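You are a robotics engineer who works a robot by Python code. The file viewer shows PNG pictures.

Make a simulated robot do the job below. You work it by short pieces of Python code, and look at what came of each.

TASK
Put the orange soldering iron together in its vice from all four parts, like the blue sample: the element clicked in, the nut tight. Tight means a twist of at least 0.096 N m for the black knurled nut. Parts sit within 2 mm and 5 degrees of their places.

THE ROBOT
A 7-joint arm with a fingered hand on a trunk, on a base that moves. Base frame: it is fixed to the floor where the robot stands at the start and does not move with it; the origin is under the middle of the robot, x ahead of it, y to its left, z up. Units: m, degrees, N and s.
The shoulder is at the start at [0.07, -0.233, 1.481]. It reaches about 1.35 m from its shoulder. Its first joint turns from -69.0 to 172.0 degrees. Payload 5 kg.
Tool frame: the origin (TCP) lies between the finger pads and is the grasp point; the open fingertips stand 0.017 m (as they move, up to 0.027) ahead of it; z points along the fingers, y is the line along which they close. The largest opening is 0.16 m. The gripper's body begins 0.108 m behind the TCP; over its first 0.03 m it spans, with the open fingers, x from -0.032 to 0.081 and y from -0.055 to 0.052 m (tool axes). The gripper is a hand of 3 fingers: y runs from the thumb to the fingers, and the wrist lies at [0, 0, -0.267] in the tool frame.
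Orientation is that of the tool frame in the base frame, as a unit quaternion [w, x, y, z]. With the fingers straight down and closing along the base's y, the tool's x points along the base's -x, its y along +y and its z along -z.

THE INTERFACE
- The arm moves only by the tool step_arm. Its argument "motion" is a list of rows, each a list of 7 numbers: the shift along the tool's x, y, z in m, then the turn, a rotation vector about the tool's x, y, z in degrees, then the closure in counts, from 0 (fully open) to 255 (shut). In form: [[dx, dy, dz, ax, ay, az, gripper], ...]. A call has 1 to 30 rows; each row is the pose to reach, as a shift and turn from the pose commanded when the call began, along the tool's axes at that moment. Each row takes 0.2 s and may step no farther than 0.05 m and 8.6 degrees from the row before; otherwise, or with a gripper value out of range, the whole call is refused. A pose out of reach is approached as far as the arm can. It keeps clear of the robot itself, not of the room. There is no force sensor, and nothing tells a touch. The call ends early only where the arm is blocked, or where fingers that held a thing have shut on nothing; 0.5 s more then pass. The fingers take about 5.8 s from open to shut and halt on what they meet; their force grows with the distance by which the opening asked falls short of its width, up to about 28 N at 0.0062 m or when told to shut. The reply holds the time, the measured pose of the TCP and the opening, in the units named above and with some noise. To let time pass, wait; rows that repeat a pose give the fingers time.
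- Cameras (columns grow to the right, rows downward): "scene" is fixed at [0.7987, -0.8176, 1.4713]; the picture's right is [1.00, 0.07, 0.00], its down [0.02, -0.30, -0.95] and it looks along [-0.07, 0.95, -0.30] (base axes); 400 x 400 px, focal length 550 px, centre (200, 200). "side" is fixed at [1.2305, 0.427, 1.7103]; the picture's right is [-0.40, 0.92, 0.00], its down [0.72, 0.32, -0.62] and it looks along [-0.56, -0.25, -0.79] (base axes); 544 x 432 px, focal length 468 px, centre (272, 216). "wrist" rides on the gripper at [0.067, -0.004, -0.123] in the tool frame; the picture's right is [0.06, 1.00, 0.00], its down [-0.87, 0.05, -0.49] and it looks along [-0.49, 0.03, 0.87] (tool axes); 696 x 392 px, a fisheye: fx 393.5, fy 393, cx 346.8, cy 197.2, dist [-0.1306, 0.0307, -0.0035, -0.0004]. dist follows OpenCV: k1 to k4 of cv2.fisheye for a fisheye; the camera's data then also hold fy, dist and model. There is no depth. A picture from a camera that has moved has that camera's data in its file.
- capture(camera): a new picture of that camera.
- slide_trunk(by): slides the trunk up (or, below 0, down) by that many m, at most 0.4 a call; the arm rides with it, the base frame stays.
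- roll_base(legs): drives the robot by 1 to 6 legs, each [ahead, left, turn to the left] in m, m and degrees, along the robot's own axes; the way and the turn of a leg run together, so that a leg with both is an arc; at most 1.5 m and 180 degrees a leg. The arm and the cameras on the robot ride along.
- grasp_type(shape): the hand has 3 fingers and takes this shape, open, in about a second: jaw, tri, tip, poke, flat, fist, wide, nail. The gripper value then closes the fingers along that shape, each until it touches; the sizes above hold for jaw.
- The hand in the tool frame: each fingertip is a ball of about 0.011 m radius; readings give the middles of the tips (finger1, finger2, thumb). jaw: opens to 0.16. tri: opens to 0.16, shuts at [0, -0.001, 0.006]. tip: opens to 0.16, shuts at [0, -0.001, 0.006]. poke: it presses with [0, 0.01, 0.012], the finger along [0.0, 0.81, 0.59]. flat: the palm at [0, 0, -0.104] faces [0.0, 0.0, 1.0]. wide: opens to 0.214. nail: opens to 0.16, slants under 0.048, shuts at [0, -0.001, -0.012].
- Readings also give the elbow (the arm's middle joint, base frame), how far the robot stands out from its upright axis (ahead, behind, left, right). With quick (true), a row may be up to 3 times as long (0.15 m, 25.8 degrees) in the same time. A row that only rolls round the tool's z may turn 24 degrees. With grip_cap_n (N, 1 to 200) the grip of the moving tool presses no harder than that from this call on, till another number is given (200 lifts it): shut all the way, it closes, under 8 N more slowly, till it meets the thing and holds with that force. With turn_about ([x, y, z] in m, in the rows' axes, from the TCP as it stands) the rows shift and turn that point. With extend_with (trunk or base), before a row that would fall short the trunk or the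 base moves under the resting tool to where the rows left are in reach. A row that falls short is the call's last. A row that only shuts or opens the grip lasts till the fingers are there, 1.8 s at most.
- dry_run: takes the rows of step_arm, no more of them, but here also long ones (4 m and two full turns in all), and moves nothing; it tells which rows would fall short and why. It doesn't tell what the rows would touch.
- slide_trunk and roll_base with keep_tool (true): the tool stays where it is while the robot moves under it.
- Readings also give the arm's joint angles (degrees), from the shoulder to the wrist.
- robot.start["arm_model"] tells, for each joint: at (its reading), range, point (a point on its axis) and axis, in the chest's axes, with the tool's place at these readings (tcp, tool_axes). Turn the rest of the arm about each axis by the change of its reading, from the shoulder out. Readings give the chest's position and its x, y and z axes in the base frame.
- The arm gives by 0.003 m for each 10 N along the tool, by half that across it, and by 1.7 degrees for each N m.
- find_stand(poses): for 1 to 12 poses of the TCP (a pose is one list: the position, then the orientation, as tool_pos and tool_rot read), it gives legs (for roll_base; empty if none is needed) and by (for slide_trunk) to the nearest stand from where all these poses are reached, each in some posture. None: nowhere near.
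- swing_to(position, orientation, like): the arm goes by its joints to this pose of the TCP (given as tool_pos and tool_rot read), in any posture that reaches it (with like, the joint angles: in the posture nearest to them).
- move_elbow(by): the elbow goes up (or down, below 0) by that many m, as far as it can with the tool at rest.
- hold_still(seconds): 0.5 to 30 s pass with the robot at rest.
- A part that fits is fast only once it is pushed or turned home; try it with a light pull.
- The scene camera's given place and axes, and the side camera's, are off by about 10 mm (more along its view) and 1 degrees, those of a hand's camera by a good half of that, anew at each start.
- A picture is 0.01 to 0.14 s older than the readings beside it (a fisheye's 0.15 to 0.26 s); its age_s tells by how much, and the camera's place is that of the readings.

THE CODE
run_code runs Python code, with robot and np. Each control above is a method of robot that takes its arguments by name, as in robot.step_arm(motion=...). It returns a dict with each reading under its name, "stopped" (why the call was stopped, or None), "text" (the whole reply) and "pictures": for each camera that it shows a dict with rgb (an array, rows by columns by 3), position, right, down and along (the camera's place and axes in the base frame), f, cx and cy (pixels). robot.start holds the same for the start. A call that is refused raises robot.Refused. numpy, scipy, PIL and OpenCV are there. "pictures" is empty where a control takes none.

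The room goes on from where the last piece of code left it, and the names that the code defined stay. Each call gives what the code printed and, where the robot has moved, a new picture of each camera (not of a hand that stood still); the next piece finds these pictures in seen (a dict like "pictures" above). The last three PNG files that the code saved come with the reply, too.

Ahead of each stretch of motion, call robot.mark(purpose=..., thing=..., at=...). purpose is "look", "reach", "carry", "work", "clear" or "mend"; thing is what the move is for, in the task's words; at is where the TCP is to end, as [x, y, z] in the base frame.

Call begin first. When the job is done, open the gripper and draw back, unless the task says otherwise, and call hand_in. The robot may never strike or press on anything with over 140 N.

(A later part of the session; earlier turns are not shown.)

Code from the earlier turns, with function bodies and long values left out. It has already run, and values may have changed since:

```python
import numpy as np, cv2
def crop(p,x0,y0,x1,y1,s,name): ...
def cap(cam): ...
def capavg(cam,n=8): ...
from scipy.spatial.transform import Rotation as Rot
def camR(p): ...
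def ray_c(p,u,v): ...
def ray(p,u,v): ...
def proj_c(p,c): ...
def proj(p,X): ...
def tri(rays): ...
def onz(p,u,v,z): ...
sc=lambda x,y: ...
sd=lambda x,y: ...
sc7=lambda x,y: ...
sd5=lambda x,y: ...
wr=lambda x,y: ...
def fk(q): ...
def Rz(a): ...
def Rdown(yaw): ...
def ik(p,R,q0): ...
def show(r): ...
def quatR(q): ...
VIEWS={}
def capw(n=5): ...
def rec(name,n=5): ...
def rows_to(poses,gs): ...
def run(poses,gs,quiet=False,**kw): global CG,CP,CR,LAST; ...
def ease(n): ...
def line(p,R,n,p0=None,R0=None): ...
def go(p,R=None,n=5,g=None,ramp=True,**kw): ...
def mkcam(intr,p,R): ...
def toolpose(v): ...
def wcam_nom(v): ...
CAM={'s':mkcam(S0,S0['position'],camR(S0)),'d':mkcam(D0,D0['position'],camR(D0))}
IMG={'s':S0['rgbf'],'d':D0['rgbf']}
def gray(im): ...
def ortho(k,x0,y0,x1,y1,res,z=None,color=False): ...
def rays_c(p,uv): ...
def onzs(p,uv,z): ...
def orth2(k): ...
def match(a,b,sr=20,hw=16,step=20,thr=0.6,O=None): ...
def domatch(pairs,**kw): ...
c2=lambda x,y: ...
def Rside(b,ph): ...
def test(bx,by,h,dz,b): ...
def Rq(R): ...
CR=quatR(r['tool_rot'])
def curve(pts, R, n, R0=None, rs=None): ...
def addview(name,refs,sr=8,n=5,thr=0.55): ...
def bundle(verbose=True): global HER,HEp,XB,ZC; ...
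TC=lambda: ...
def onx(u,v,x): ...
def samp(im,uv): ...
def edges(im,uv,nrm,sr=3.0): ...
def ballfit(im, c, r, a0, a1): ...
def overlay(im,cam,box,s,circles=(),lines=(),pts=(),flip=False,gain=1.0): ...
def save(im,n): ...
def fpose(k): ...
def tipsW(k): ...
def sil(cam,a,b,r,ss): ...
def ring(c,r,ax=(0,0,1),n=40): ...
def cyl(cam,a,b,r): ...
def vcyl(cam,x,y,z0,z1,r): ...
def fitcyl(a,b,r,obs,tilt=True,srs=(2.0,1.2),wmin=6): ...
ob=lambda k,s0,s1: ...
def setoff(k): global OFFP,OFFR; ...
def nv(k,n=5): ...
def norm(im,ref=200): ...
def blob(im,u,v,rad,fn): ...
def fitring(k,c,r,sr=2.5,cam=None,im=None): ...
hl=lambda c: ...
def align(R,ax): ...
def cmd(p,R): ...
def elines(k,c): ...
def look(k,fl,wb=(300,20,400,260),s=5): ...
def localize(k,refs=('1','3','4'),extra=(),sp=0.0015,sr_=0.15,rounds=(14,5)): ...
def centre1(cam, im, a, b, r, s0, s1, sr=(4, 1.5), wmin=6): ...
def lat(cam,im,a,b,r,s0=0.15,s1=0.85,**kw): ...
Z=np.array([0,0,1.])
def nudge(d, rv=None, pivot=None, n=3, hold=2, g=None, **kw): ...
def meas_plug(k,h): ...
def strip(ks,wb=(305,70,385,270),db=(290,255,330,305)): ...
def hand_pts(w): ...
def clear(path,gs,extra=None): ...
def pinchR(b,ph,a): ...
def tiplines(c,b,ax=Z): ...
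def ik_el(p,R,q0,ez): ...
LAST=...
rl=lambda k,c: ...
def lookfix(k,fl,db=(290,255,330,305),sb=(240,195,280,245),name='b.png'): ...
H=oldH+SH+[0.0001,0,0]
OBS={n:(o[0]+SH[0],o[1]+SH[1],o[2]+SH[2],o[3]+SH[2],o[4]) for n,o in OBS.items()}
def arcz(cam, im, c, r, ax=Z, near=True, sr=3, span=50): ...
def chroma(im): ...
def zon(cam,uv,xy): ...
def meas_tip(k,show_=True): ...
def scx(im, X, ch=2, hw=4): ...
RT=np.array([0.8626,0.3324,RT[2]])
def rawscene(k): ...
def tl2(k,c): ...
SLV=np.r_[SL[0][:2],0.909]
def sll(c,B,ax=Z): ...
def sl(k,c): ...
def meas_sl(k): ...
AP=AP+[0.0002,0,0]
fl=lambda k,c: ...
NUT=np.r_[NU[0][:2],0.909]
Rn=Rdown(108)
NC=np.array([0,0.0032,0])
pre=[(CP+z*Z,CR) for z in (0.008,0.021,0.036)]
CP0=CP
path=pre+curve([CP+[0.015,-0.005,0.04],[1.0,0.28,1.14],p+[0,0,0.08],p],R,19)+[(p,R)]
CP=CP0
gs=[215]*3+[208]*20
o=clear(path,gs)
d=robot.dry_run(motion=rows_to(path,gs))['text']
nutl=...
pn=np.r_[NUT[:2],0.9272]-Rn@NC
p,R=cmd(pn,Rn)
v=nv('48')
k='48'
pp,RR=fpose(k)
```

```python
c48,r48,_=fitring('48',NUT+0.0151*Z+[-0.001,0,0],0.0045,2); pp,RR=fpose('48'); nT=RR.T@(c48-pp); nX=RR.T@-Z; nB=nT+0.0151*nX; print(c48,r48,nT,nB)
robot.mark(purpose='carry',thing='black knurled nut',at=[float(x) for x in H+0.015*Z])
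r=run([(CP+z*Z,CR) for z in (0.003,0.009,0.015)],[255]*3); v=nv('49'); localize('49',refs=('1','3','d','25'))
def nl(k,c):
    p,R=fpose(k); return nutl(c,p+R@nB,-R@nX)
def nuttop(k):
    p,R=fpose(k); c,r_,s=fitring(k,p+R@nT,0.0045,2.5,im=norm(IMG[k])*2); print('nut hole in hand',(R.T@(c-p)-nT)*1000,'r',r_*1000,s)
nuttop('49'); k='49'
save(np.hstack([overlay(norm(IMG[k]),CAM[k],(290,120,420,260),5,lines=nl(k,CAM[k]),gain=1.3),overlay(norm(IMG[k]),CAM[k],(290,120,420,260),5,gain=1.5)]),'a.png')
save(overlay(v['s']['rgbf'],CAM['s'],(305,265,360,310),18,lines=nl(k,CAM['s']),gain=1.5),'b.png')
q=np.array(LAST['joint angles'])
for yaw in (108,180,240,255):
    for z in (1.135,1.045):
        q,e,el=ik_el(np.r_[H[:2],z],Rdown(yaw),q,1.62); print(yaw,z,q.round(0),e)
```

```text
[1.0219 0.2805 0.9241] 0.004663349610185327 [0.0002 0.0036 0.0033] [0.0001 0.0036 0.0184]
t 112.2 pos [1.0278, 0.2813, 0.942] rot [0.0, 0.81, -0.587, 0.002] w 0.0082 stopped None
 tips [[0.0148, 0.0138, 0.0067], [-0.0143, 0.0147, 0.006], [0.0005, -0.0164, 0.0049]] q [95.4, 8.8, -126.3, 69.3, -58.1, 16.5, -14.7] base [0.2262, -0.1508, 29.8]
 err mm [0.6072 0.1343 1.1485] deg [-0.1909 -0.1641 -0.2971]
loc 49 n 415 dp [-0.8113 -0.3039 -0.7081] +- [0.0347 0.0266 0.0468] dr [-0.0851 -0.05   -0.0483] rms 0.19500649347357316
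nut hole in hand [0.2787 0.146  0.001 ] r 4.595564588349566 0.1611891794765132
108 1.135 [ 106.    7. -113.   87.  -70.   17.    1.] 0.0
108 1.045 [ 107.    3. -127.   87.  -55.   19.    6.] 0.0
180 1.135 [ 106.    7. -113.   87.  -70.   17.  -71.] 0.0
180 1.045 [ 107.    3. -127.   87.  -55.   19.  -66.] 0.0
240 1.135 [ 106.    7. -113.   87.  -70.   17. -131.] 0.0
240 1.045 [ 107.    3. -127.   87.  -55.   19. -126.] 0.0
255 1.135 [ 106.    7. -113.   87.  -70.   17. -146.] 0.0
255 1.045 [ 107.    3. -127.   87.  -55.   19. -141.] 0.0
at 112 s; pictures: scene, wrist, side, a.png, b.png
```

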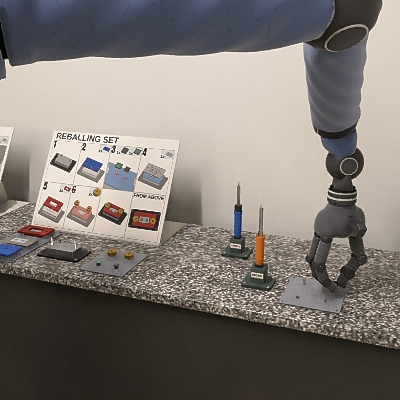

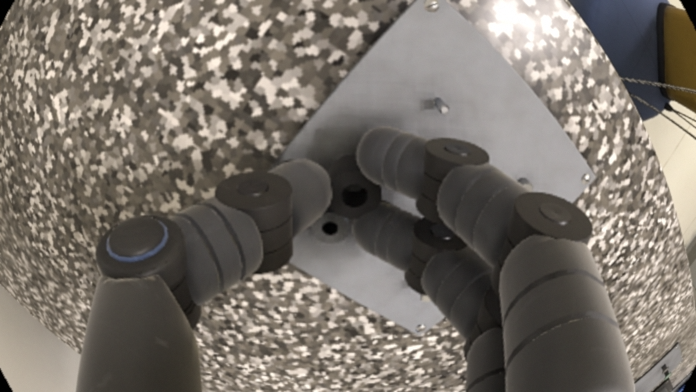

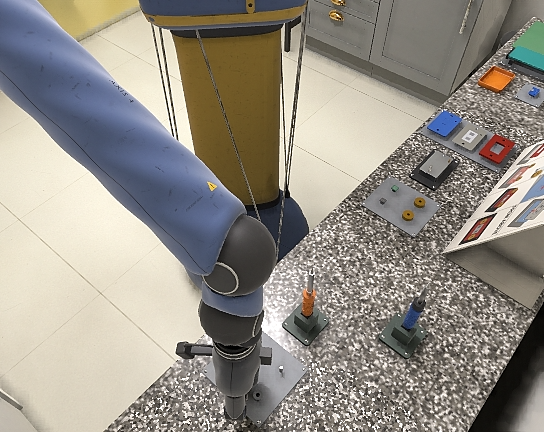

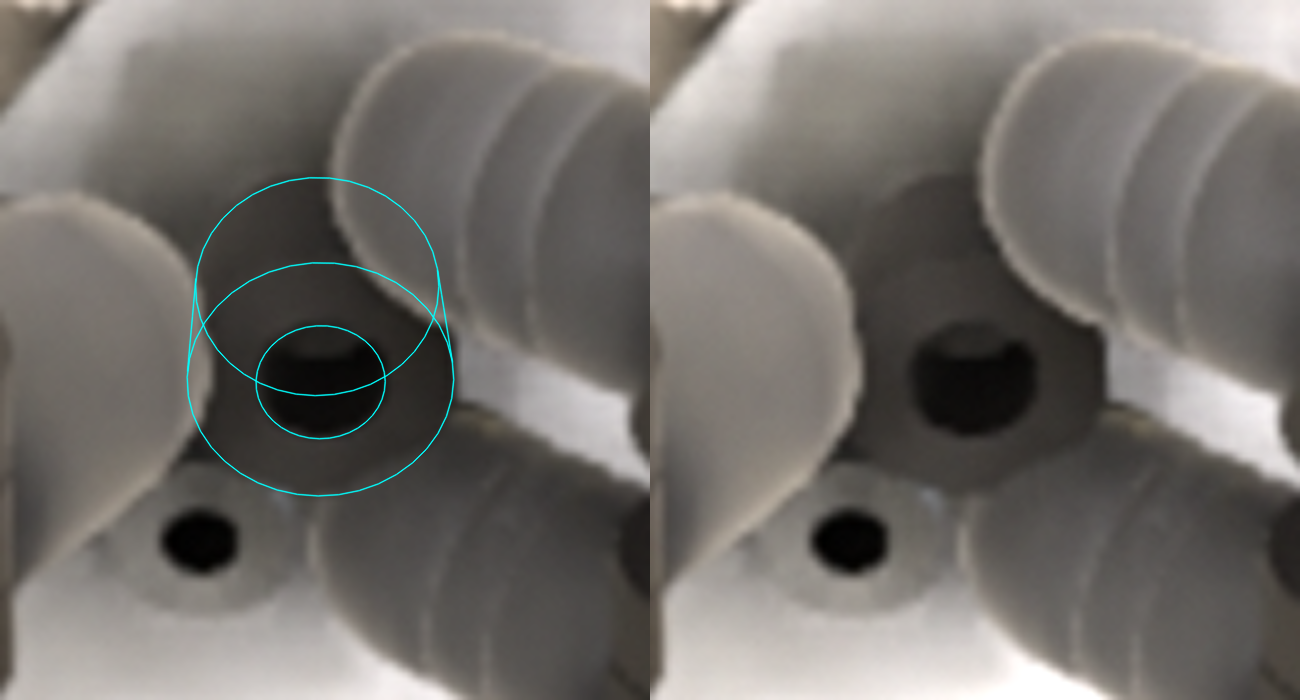

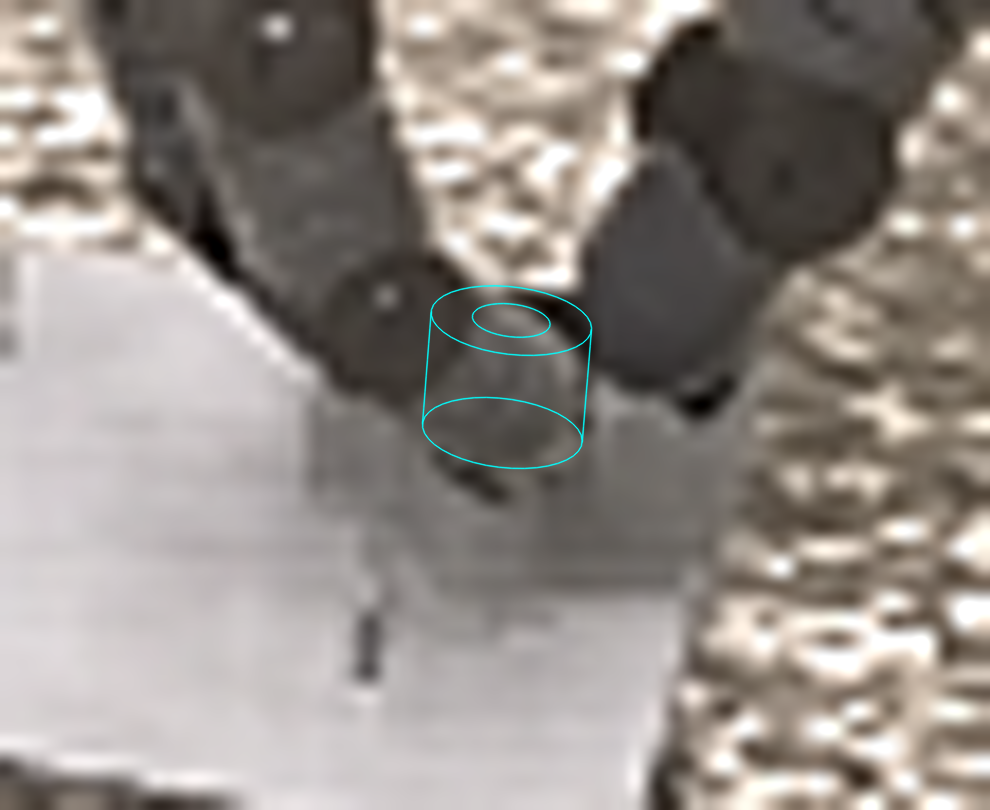

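```python
nT=nT+np.array([0.0002,0.00015,0]); nB=nT+0.0151*np.array([0,0,1.]); nX=np.array([0,0,1.])
del OBS['nut']
OFFT=np.zeros(3); OFFR=np.eye(3)
Ri=Rdown(245); p,R=cmd(AP+0.008*Z-Ri@nB,Ri)
path=curve([CP+[0,0,0.15],p+[0.09,-0.02,0.035],p+0.02*Z,p],R,21)+[(p,R)]*2
o=clear(path,[240]*23,extra=np.array([np.r_[nB-0.0075*nX,0.011]])); print(np.round(np.array(o['apex'])*1000))
d=robot.dry_run(motion=rows_to(path,[255]*len(path)))['text']; print(d)
def meas_nut(k):
    c=CAM[k]; p,R=fpose(k); print('nut foot - apex',(p+R@nB-AP)*1000,'foot over collar %.1f'%((p+R@nB-H)[2]*1000),'tilt',np.degrees((-R@nX)[:2])); nuttop(k)
    L=lambda c:nl(k,c)+fl(k,c)+[ring(H-0.0095*Z,0.01085)]
    save(np.hstack([overlay(norm(IMG[k]),c,(285,70,425,250),5,lines=L(c),gain=1.1),overlay(norm(IMG[k]),c,(285,70,425,250),5,gain=1.3)]),'a.png')
    j=int(proj(CAM['s'],p)[1]); box=(240,j-18,282,j+32); im=VIEWS[k]['s']['rgbf']; j=int(proj(CAM['d'],p)[1]); box2=(290,j-18,332,j+32); im2=VIEWS[k]['d']['rgbf']
    save(np.vstack([np.hstack([overlay(im,CAM['s'],box,14,lines=L(CAM['s'])),overlay(im,CAM['s'],box,14,gain=1.25)]),np.hstack([overlay(im2,CAM['d'],box2,14,lines=L(CAM['d'])),overlay(im2,CAM['d'],box2,14,gain=1.25)])]),'b.png')
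if d.startswith('every row'):
    r=run(path,[255]*23); v=nv('50'); localize('50',refs=('1','3','d','25')); meas_nut('50')
```

```text
{'handle': (75, 20), 'rod': (17, 20), 'vice': (102, 0), 'sample': (138, 17), 'holder': (23, 0), 'peg': (27, 0), 'apex': (5, 20), 'peg2': (46, 0), 'mat': (25, 0)}
[114. 115. 115. 112. 108. 106. 101.  93.  83.  71.  61.  52.  40.  32.  26.  21.  16.  12.   9.   7.   5.   5.   5.]
every row is in reach
fingertips at the last pose, as now bent (base frame): [[0.878, 0.341, 1.124], [0.866, 0.314, 1.124], [0.844, 0.34, 1.125]]
t 117.3 pos [0.8584, 0.3326, 1.1293] rot [0.001, 0.844, 0.537, 0.0] w 0.0081 stopped None
 tips [[0.0148, 0.0138, 0.0067], [-0.0143, 0.0147, 0.006], [0.0005, -0.0164, 0.0049]] q [116.4, 1.8, -129.4, 90.7, -51.4, 25.8, -126.5] base [0.2263, -0.1508, 29.8]
 err mm [-0.8748 -1.0543 -0.058 ] deg [-0.0966 -0.0615 -0.0664]
loc 50 n 551 dp [1.2613 0.5094 0.8811] +- [0.1146 0.1772 0.0544] dr [ 0.1558  0.1793 -0.1069] rms 0.1333919419083734
nut foot - apex [ 0.4552 -1.5842  8.4507] foot over collar 78.8 tilt [ 0.1179 -0.0592]
nut hole in hand [ 0.1924 -0.0715  0.0002] r 4.664852733189699 0.1047869846318506
at 117 s; pictures: scene, wrist, side, a.png, b.png
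```

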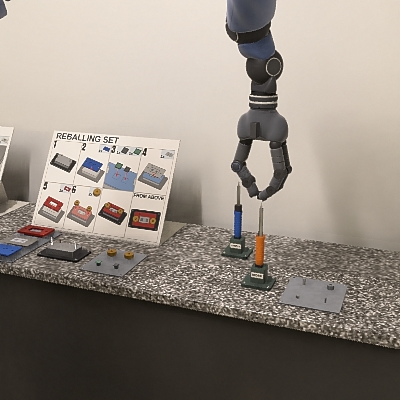

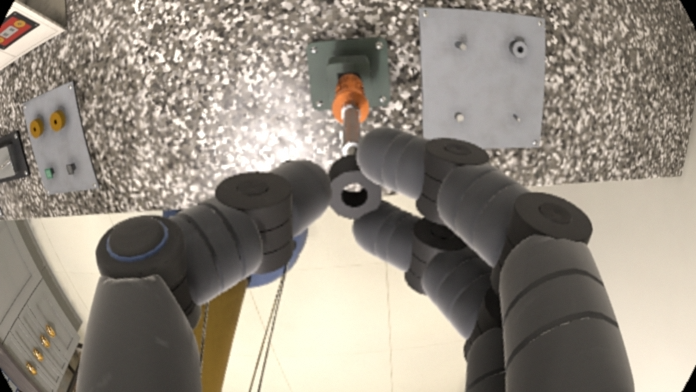

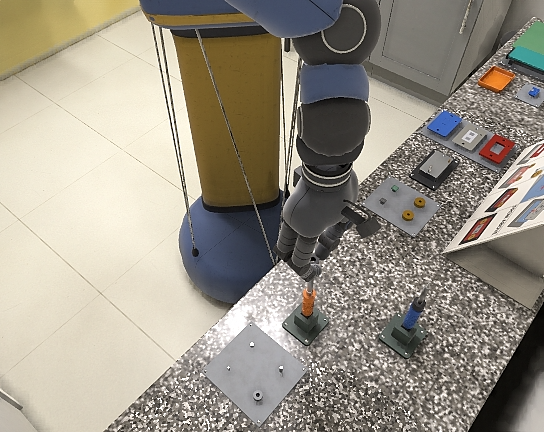

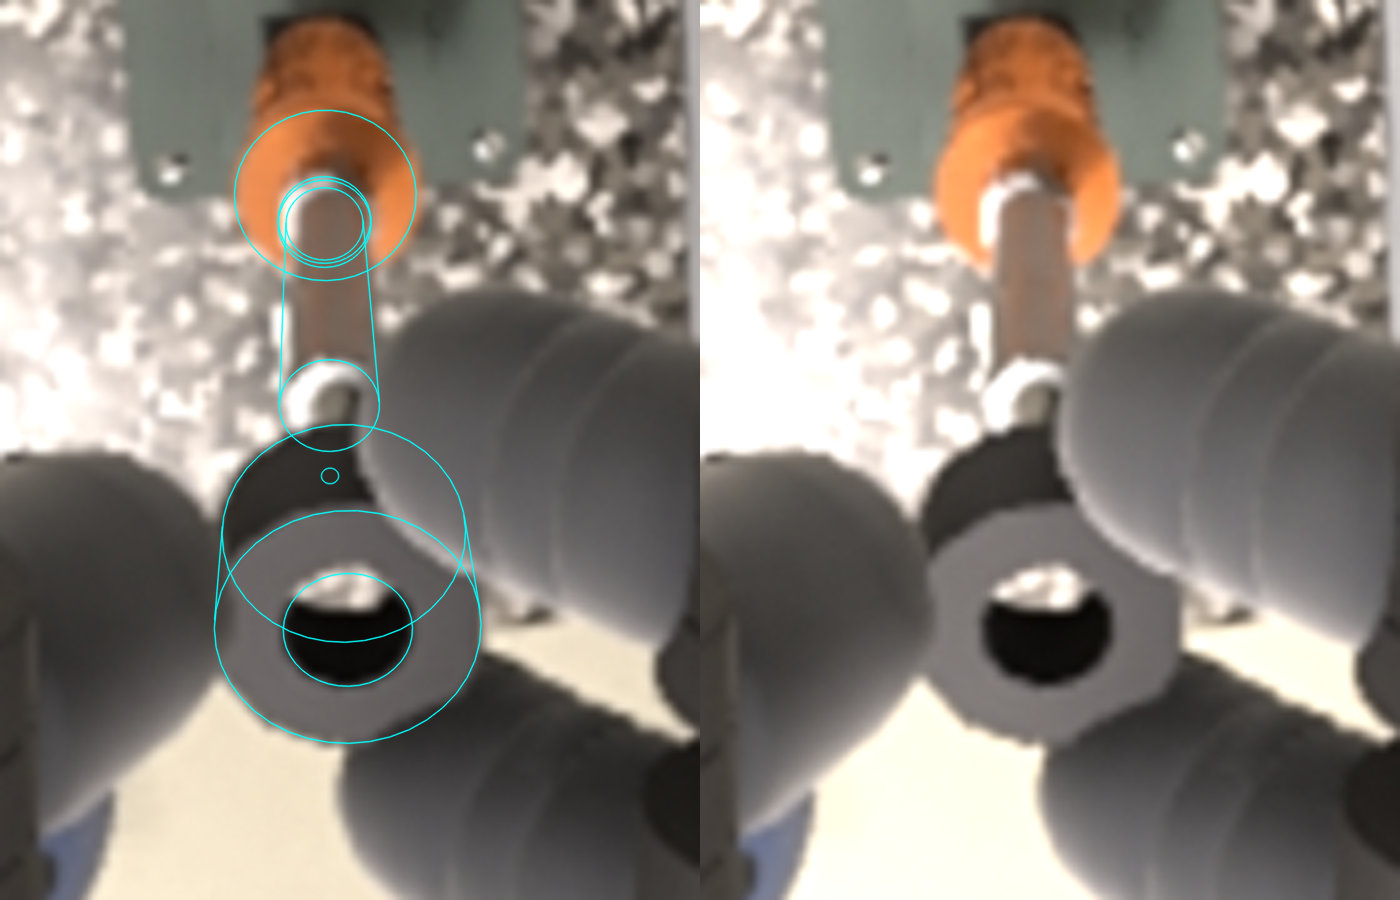

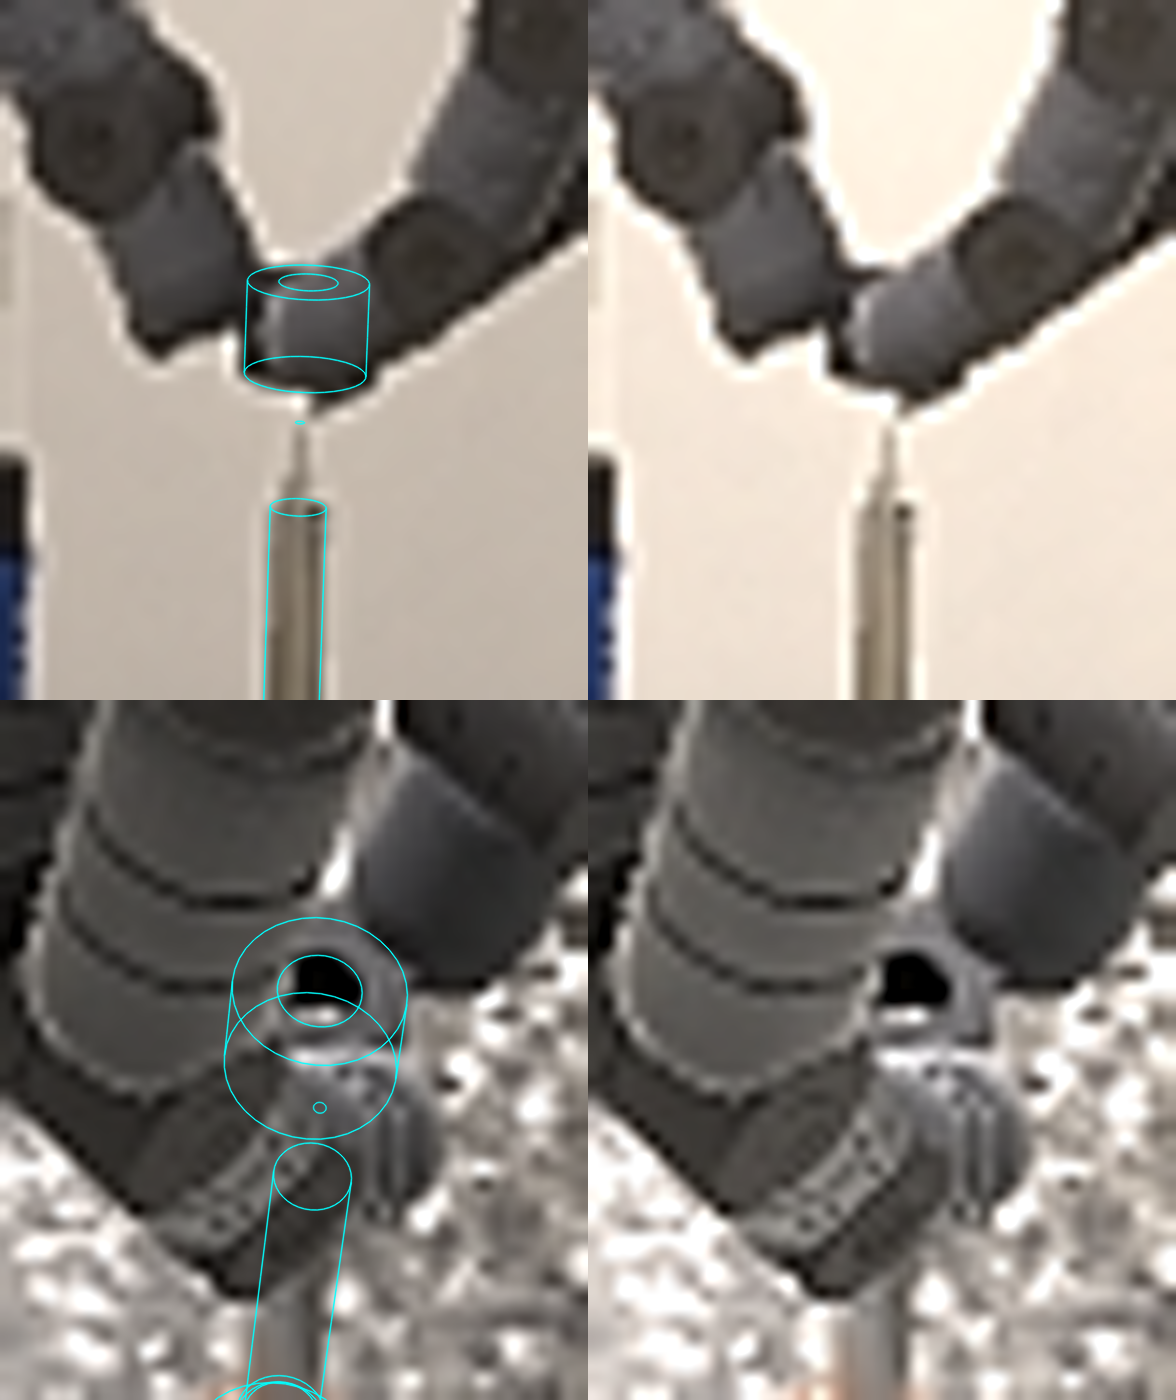

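```python
robot.mark(purpose='carry',thing='black knurled nut',at=[0.859,0.335,1.05])
p1=CP+np.array([-0.0002,0.00145,-0.006]); p2=p1+np.array([0,0,-0.025])
poses=[(CP+(p1-CP)*0.4,CR),(p1,CR),(p1+(p2-p1)*0.3,CR),(p1+(p2-p1)*0.62,CR),(p1+(p2-p1)*0.88,CR),(p2,CR),(p2,CR)]
r=run(poses,[255]*len(poses))
nv('51'); localize('51',refs=('1','3','d','25')); meas_nut('51')
```

```text
t 118.9 pos [0.859, 0.3358, 1.0992] rot [0.001, 0.844, 0.537, 0.0] w 0.0081 stopped None
 tips [[0.0148, 0.0138, 0.0067], [-0.0143, 0.0147, 0.006], [0.0005, -0.0164, 0.0049]] q [112.4, 2.5, -127.2, 89.5, -54.1, 22.5, -128.2] base [0.2262, -0.1508, 29.8]
 err mm [-0.0748  0.6957  0.842 ] deg [-0.0966 -0.0615 -0.0664]
loc 51 n 548 dp [-0.8895 -1.338   0.2777] +- [0.0955 0.1407 0.0501] dr [ 0.0903  0.2094 -0.1355] rms 0.13544790759091224
nut foot - apex [ -1.1067  -0.2548 -22.252 ] foot over collar 48.1 tilt [0.148  0.0063]
nut hole in hand [ 0.1108 -0.06    0.    ] r 4.572319858743687 0.15072823986124098
at 119 s; pictures: scene, wrist, side, a.png, b.png
```

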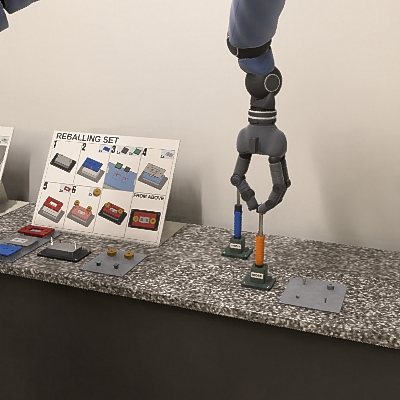

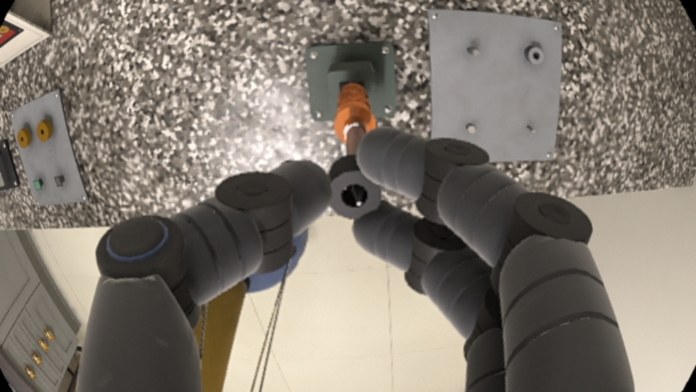

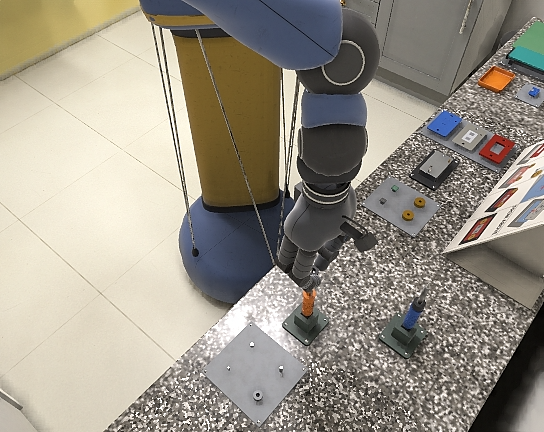

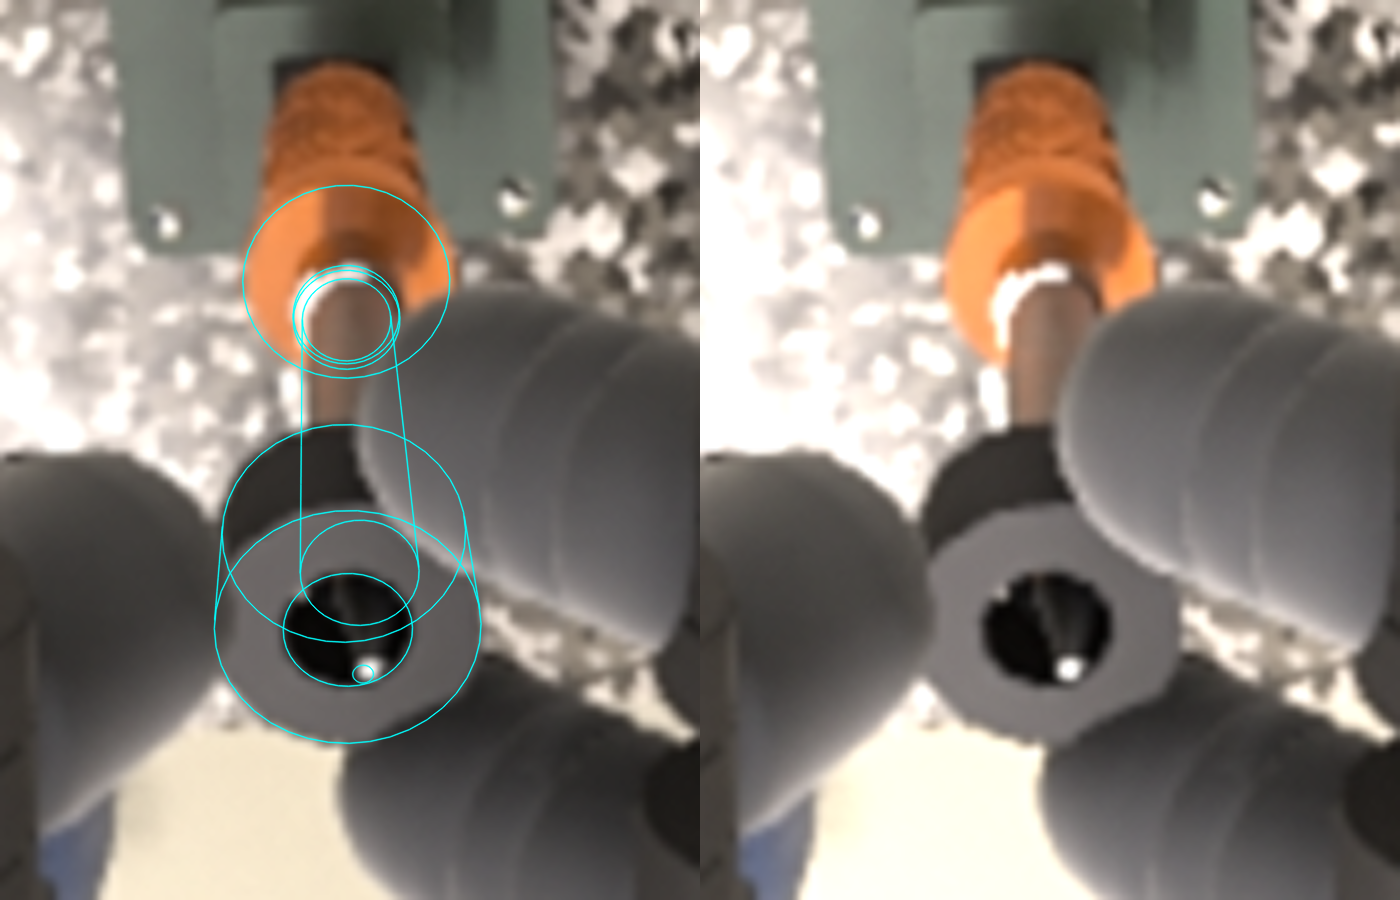

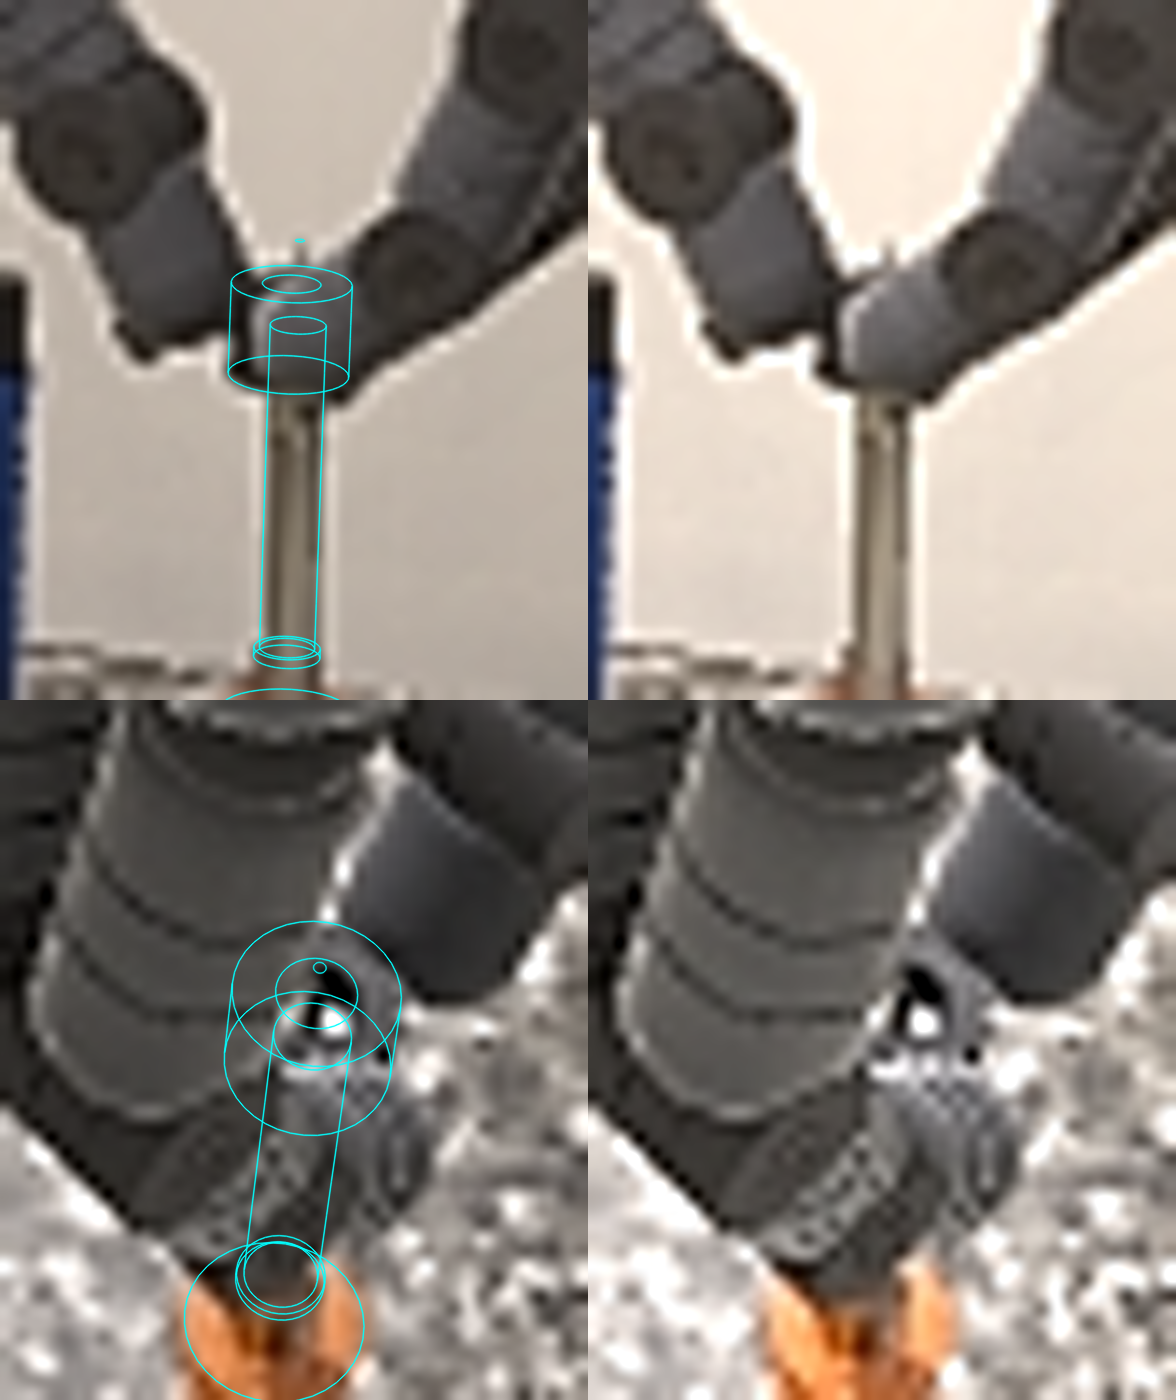

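```python
r=nudge([0.0015,0.0002,-0.002],n=2,hold=2)
nv('52'); localize('52',refs=('1','3','d','25')); meas_nut('52')
```

```text
t 119.9 pos [0.8595, 0.336, 1.0968] rot [0.001, 0.844, 0.537, 0.0] w 0.0081 stopped None
 tips [[0.0148, 0.0138, 0.0067], [-0.0143, 0.0147, 0.006], [0.0005, -0.0164, 0.0049]] q [112.3, 2.5, -127.3, 89.4, -54.0, 22.5, -128.3] base [0.2263, -0.1508, 29.8]
 err mm [-1.0748  0.6957  0.442 ] deg [-0.0966 -0.0615 -0.0664]
loc 52 n 542 dp [ 1.2385 -1.4133  0.4618] +- [0.0951 0.1389 0.0495] dr [ 0.1372  0.1978 -0.1482] rms 0.12925868392226264
nut foot - apex [  1.5246  -0.1156 -24.4691] foot over collar 45.9 tilt [ 0.1364 -0.0406]
nut hole in hand [ 0.0373 -0.0672  0.0002] r 4.606426897898276 0.2321359853461045
at 120 s; pictures: scene, wrist, side, a.png, b.png
```

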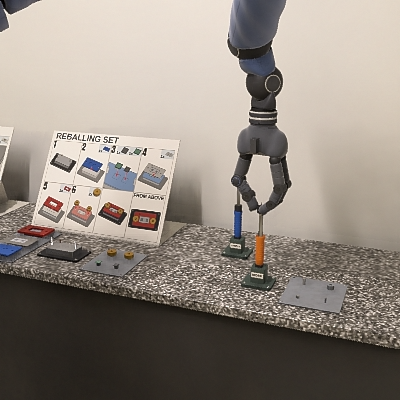

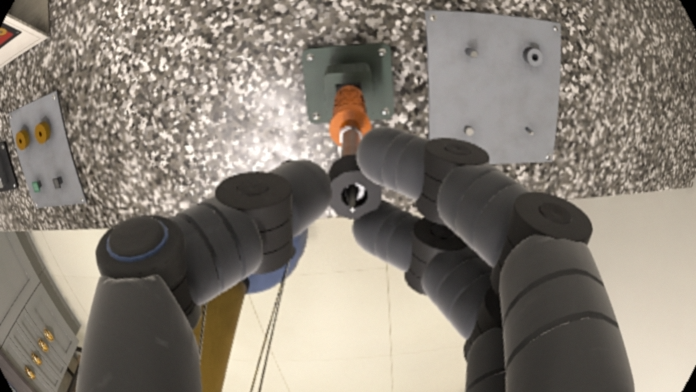

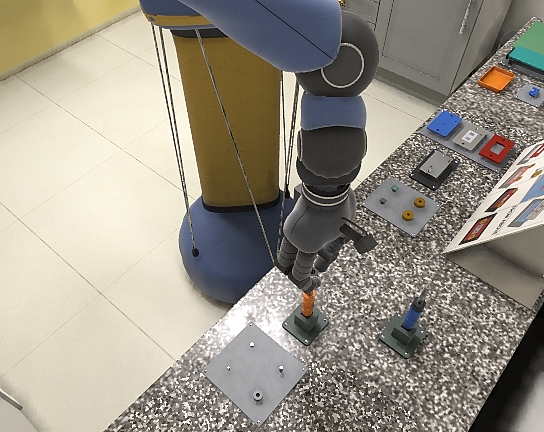

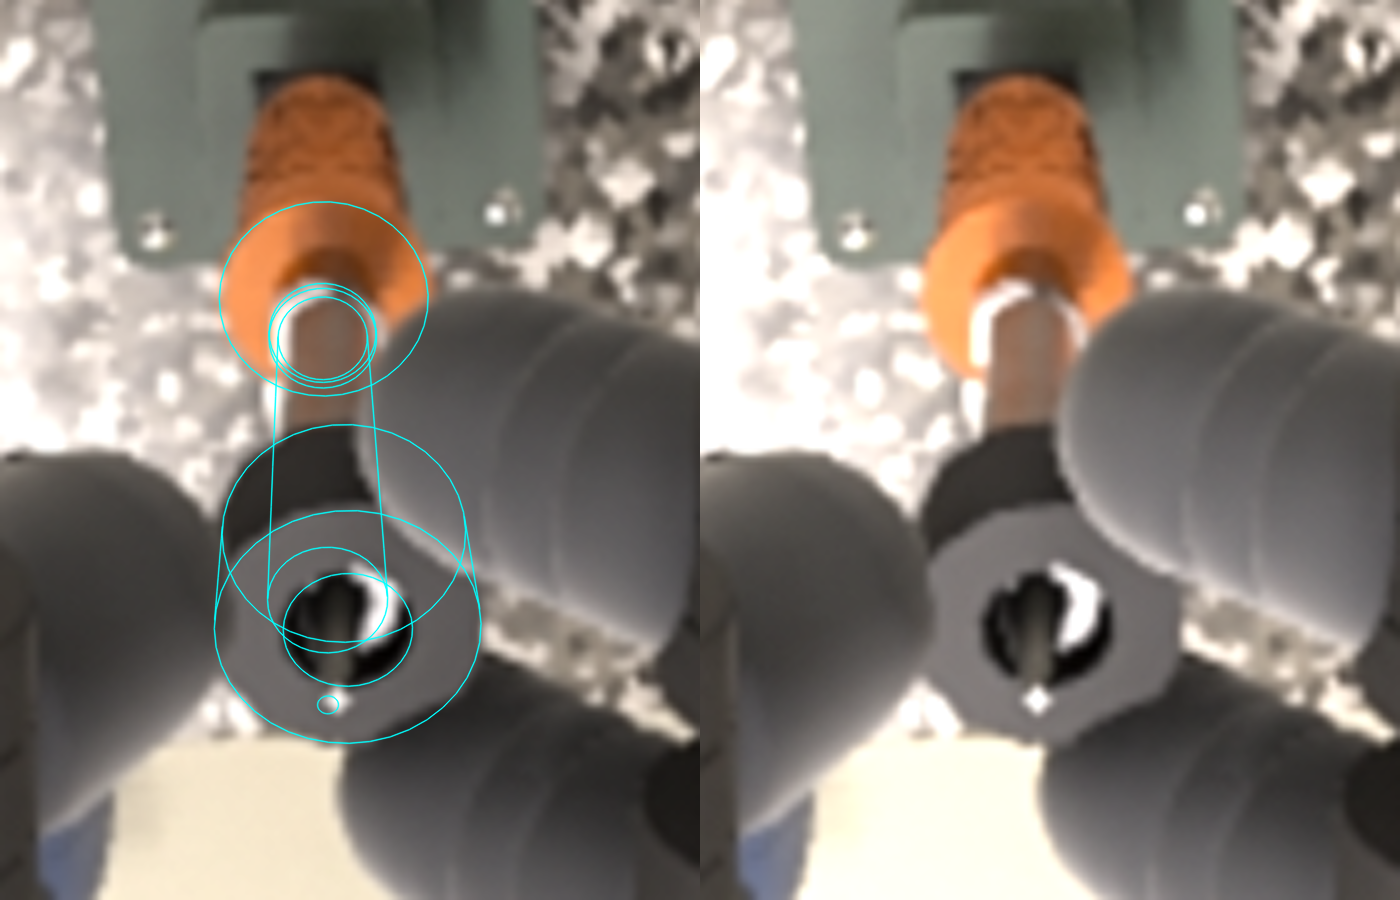

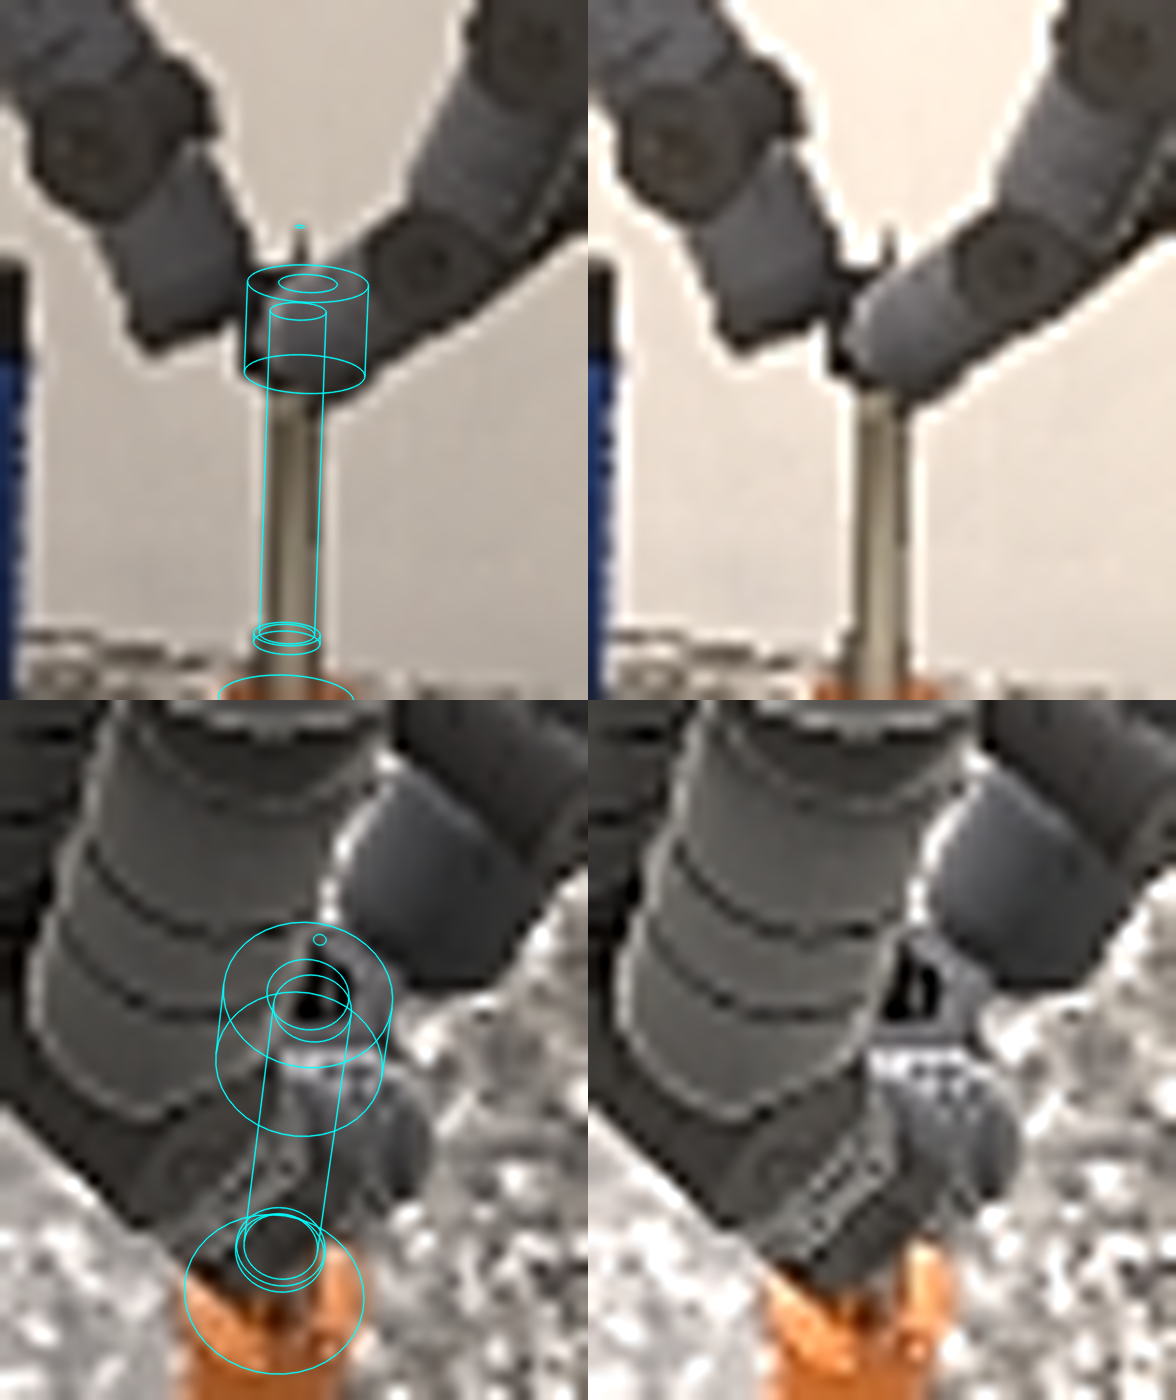

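```python
r=nudge([-0.0006,0.0001,-0.001],n=2,hold=1)
nv('53'); localize('53',refs=('1','3','d','25')); meas_nut('53')
```

```text
t 120.6 pos [0.86, 0.3348, 1.0949] rot [0.001, 0.844, 0.537, 0.0] w 0.0081 stopped None
 tips [[0.0148, 0.0138, 0.0067], [-0.0143, 0.0147, 0.006], [0.0005, -0.0164, 0.0049]] q [112.3, 2.5, -127.4, 89.4, -54.0, 22.3, -128.3] base [0.2263, -0.1508, 29.8]
 err mm [ 0.0252 -0.6043 -0.458 ] deg [-0.0966 -0.0615 -0.0664]
loc 53 n 542 dp [ 0.2193 -0.1645  0.8235] +- [0.0946 0.1375 0.0494] dr [ 0.1371  0.1948 -0.1529] rms 0.13828013657552274
nut foot - apex [  1.0062  -0.0671 -26.0072] foot over collar 44.3 tilt [ 0.1334 -0.0406]
nut hole in hand [-0.4133 -0.0546  0.0003] r 4.2169677236208205 0.1825947250085744
at 121 s; pictures: scene, wrist, side, a.png, b.png
```

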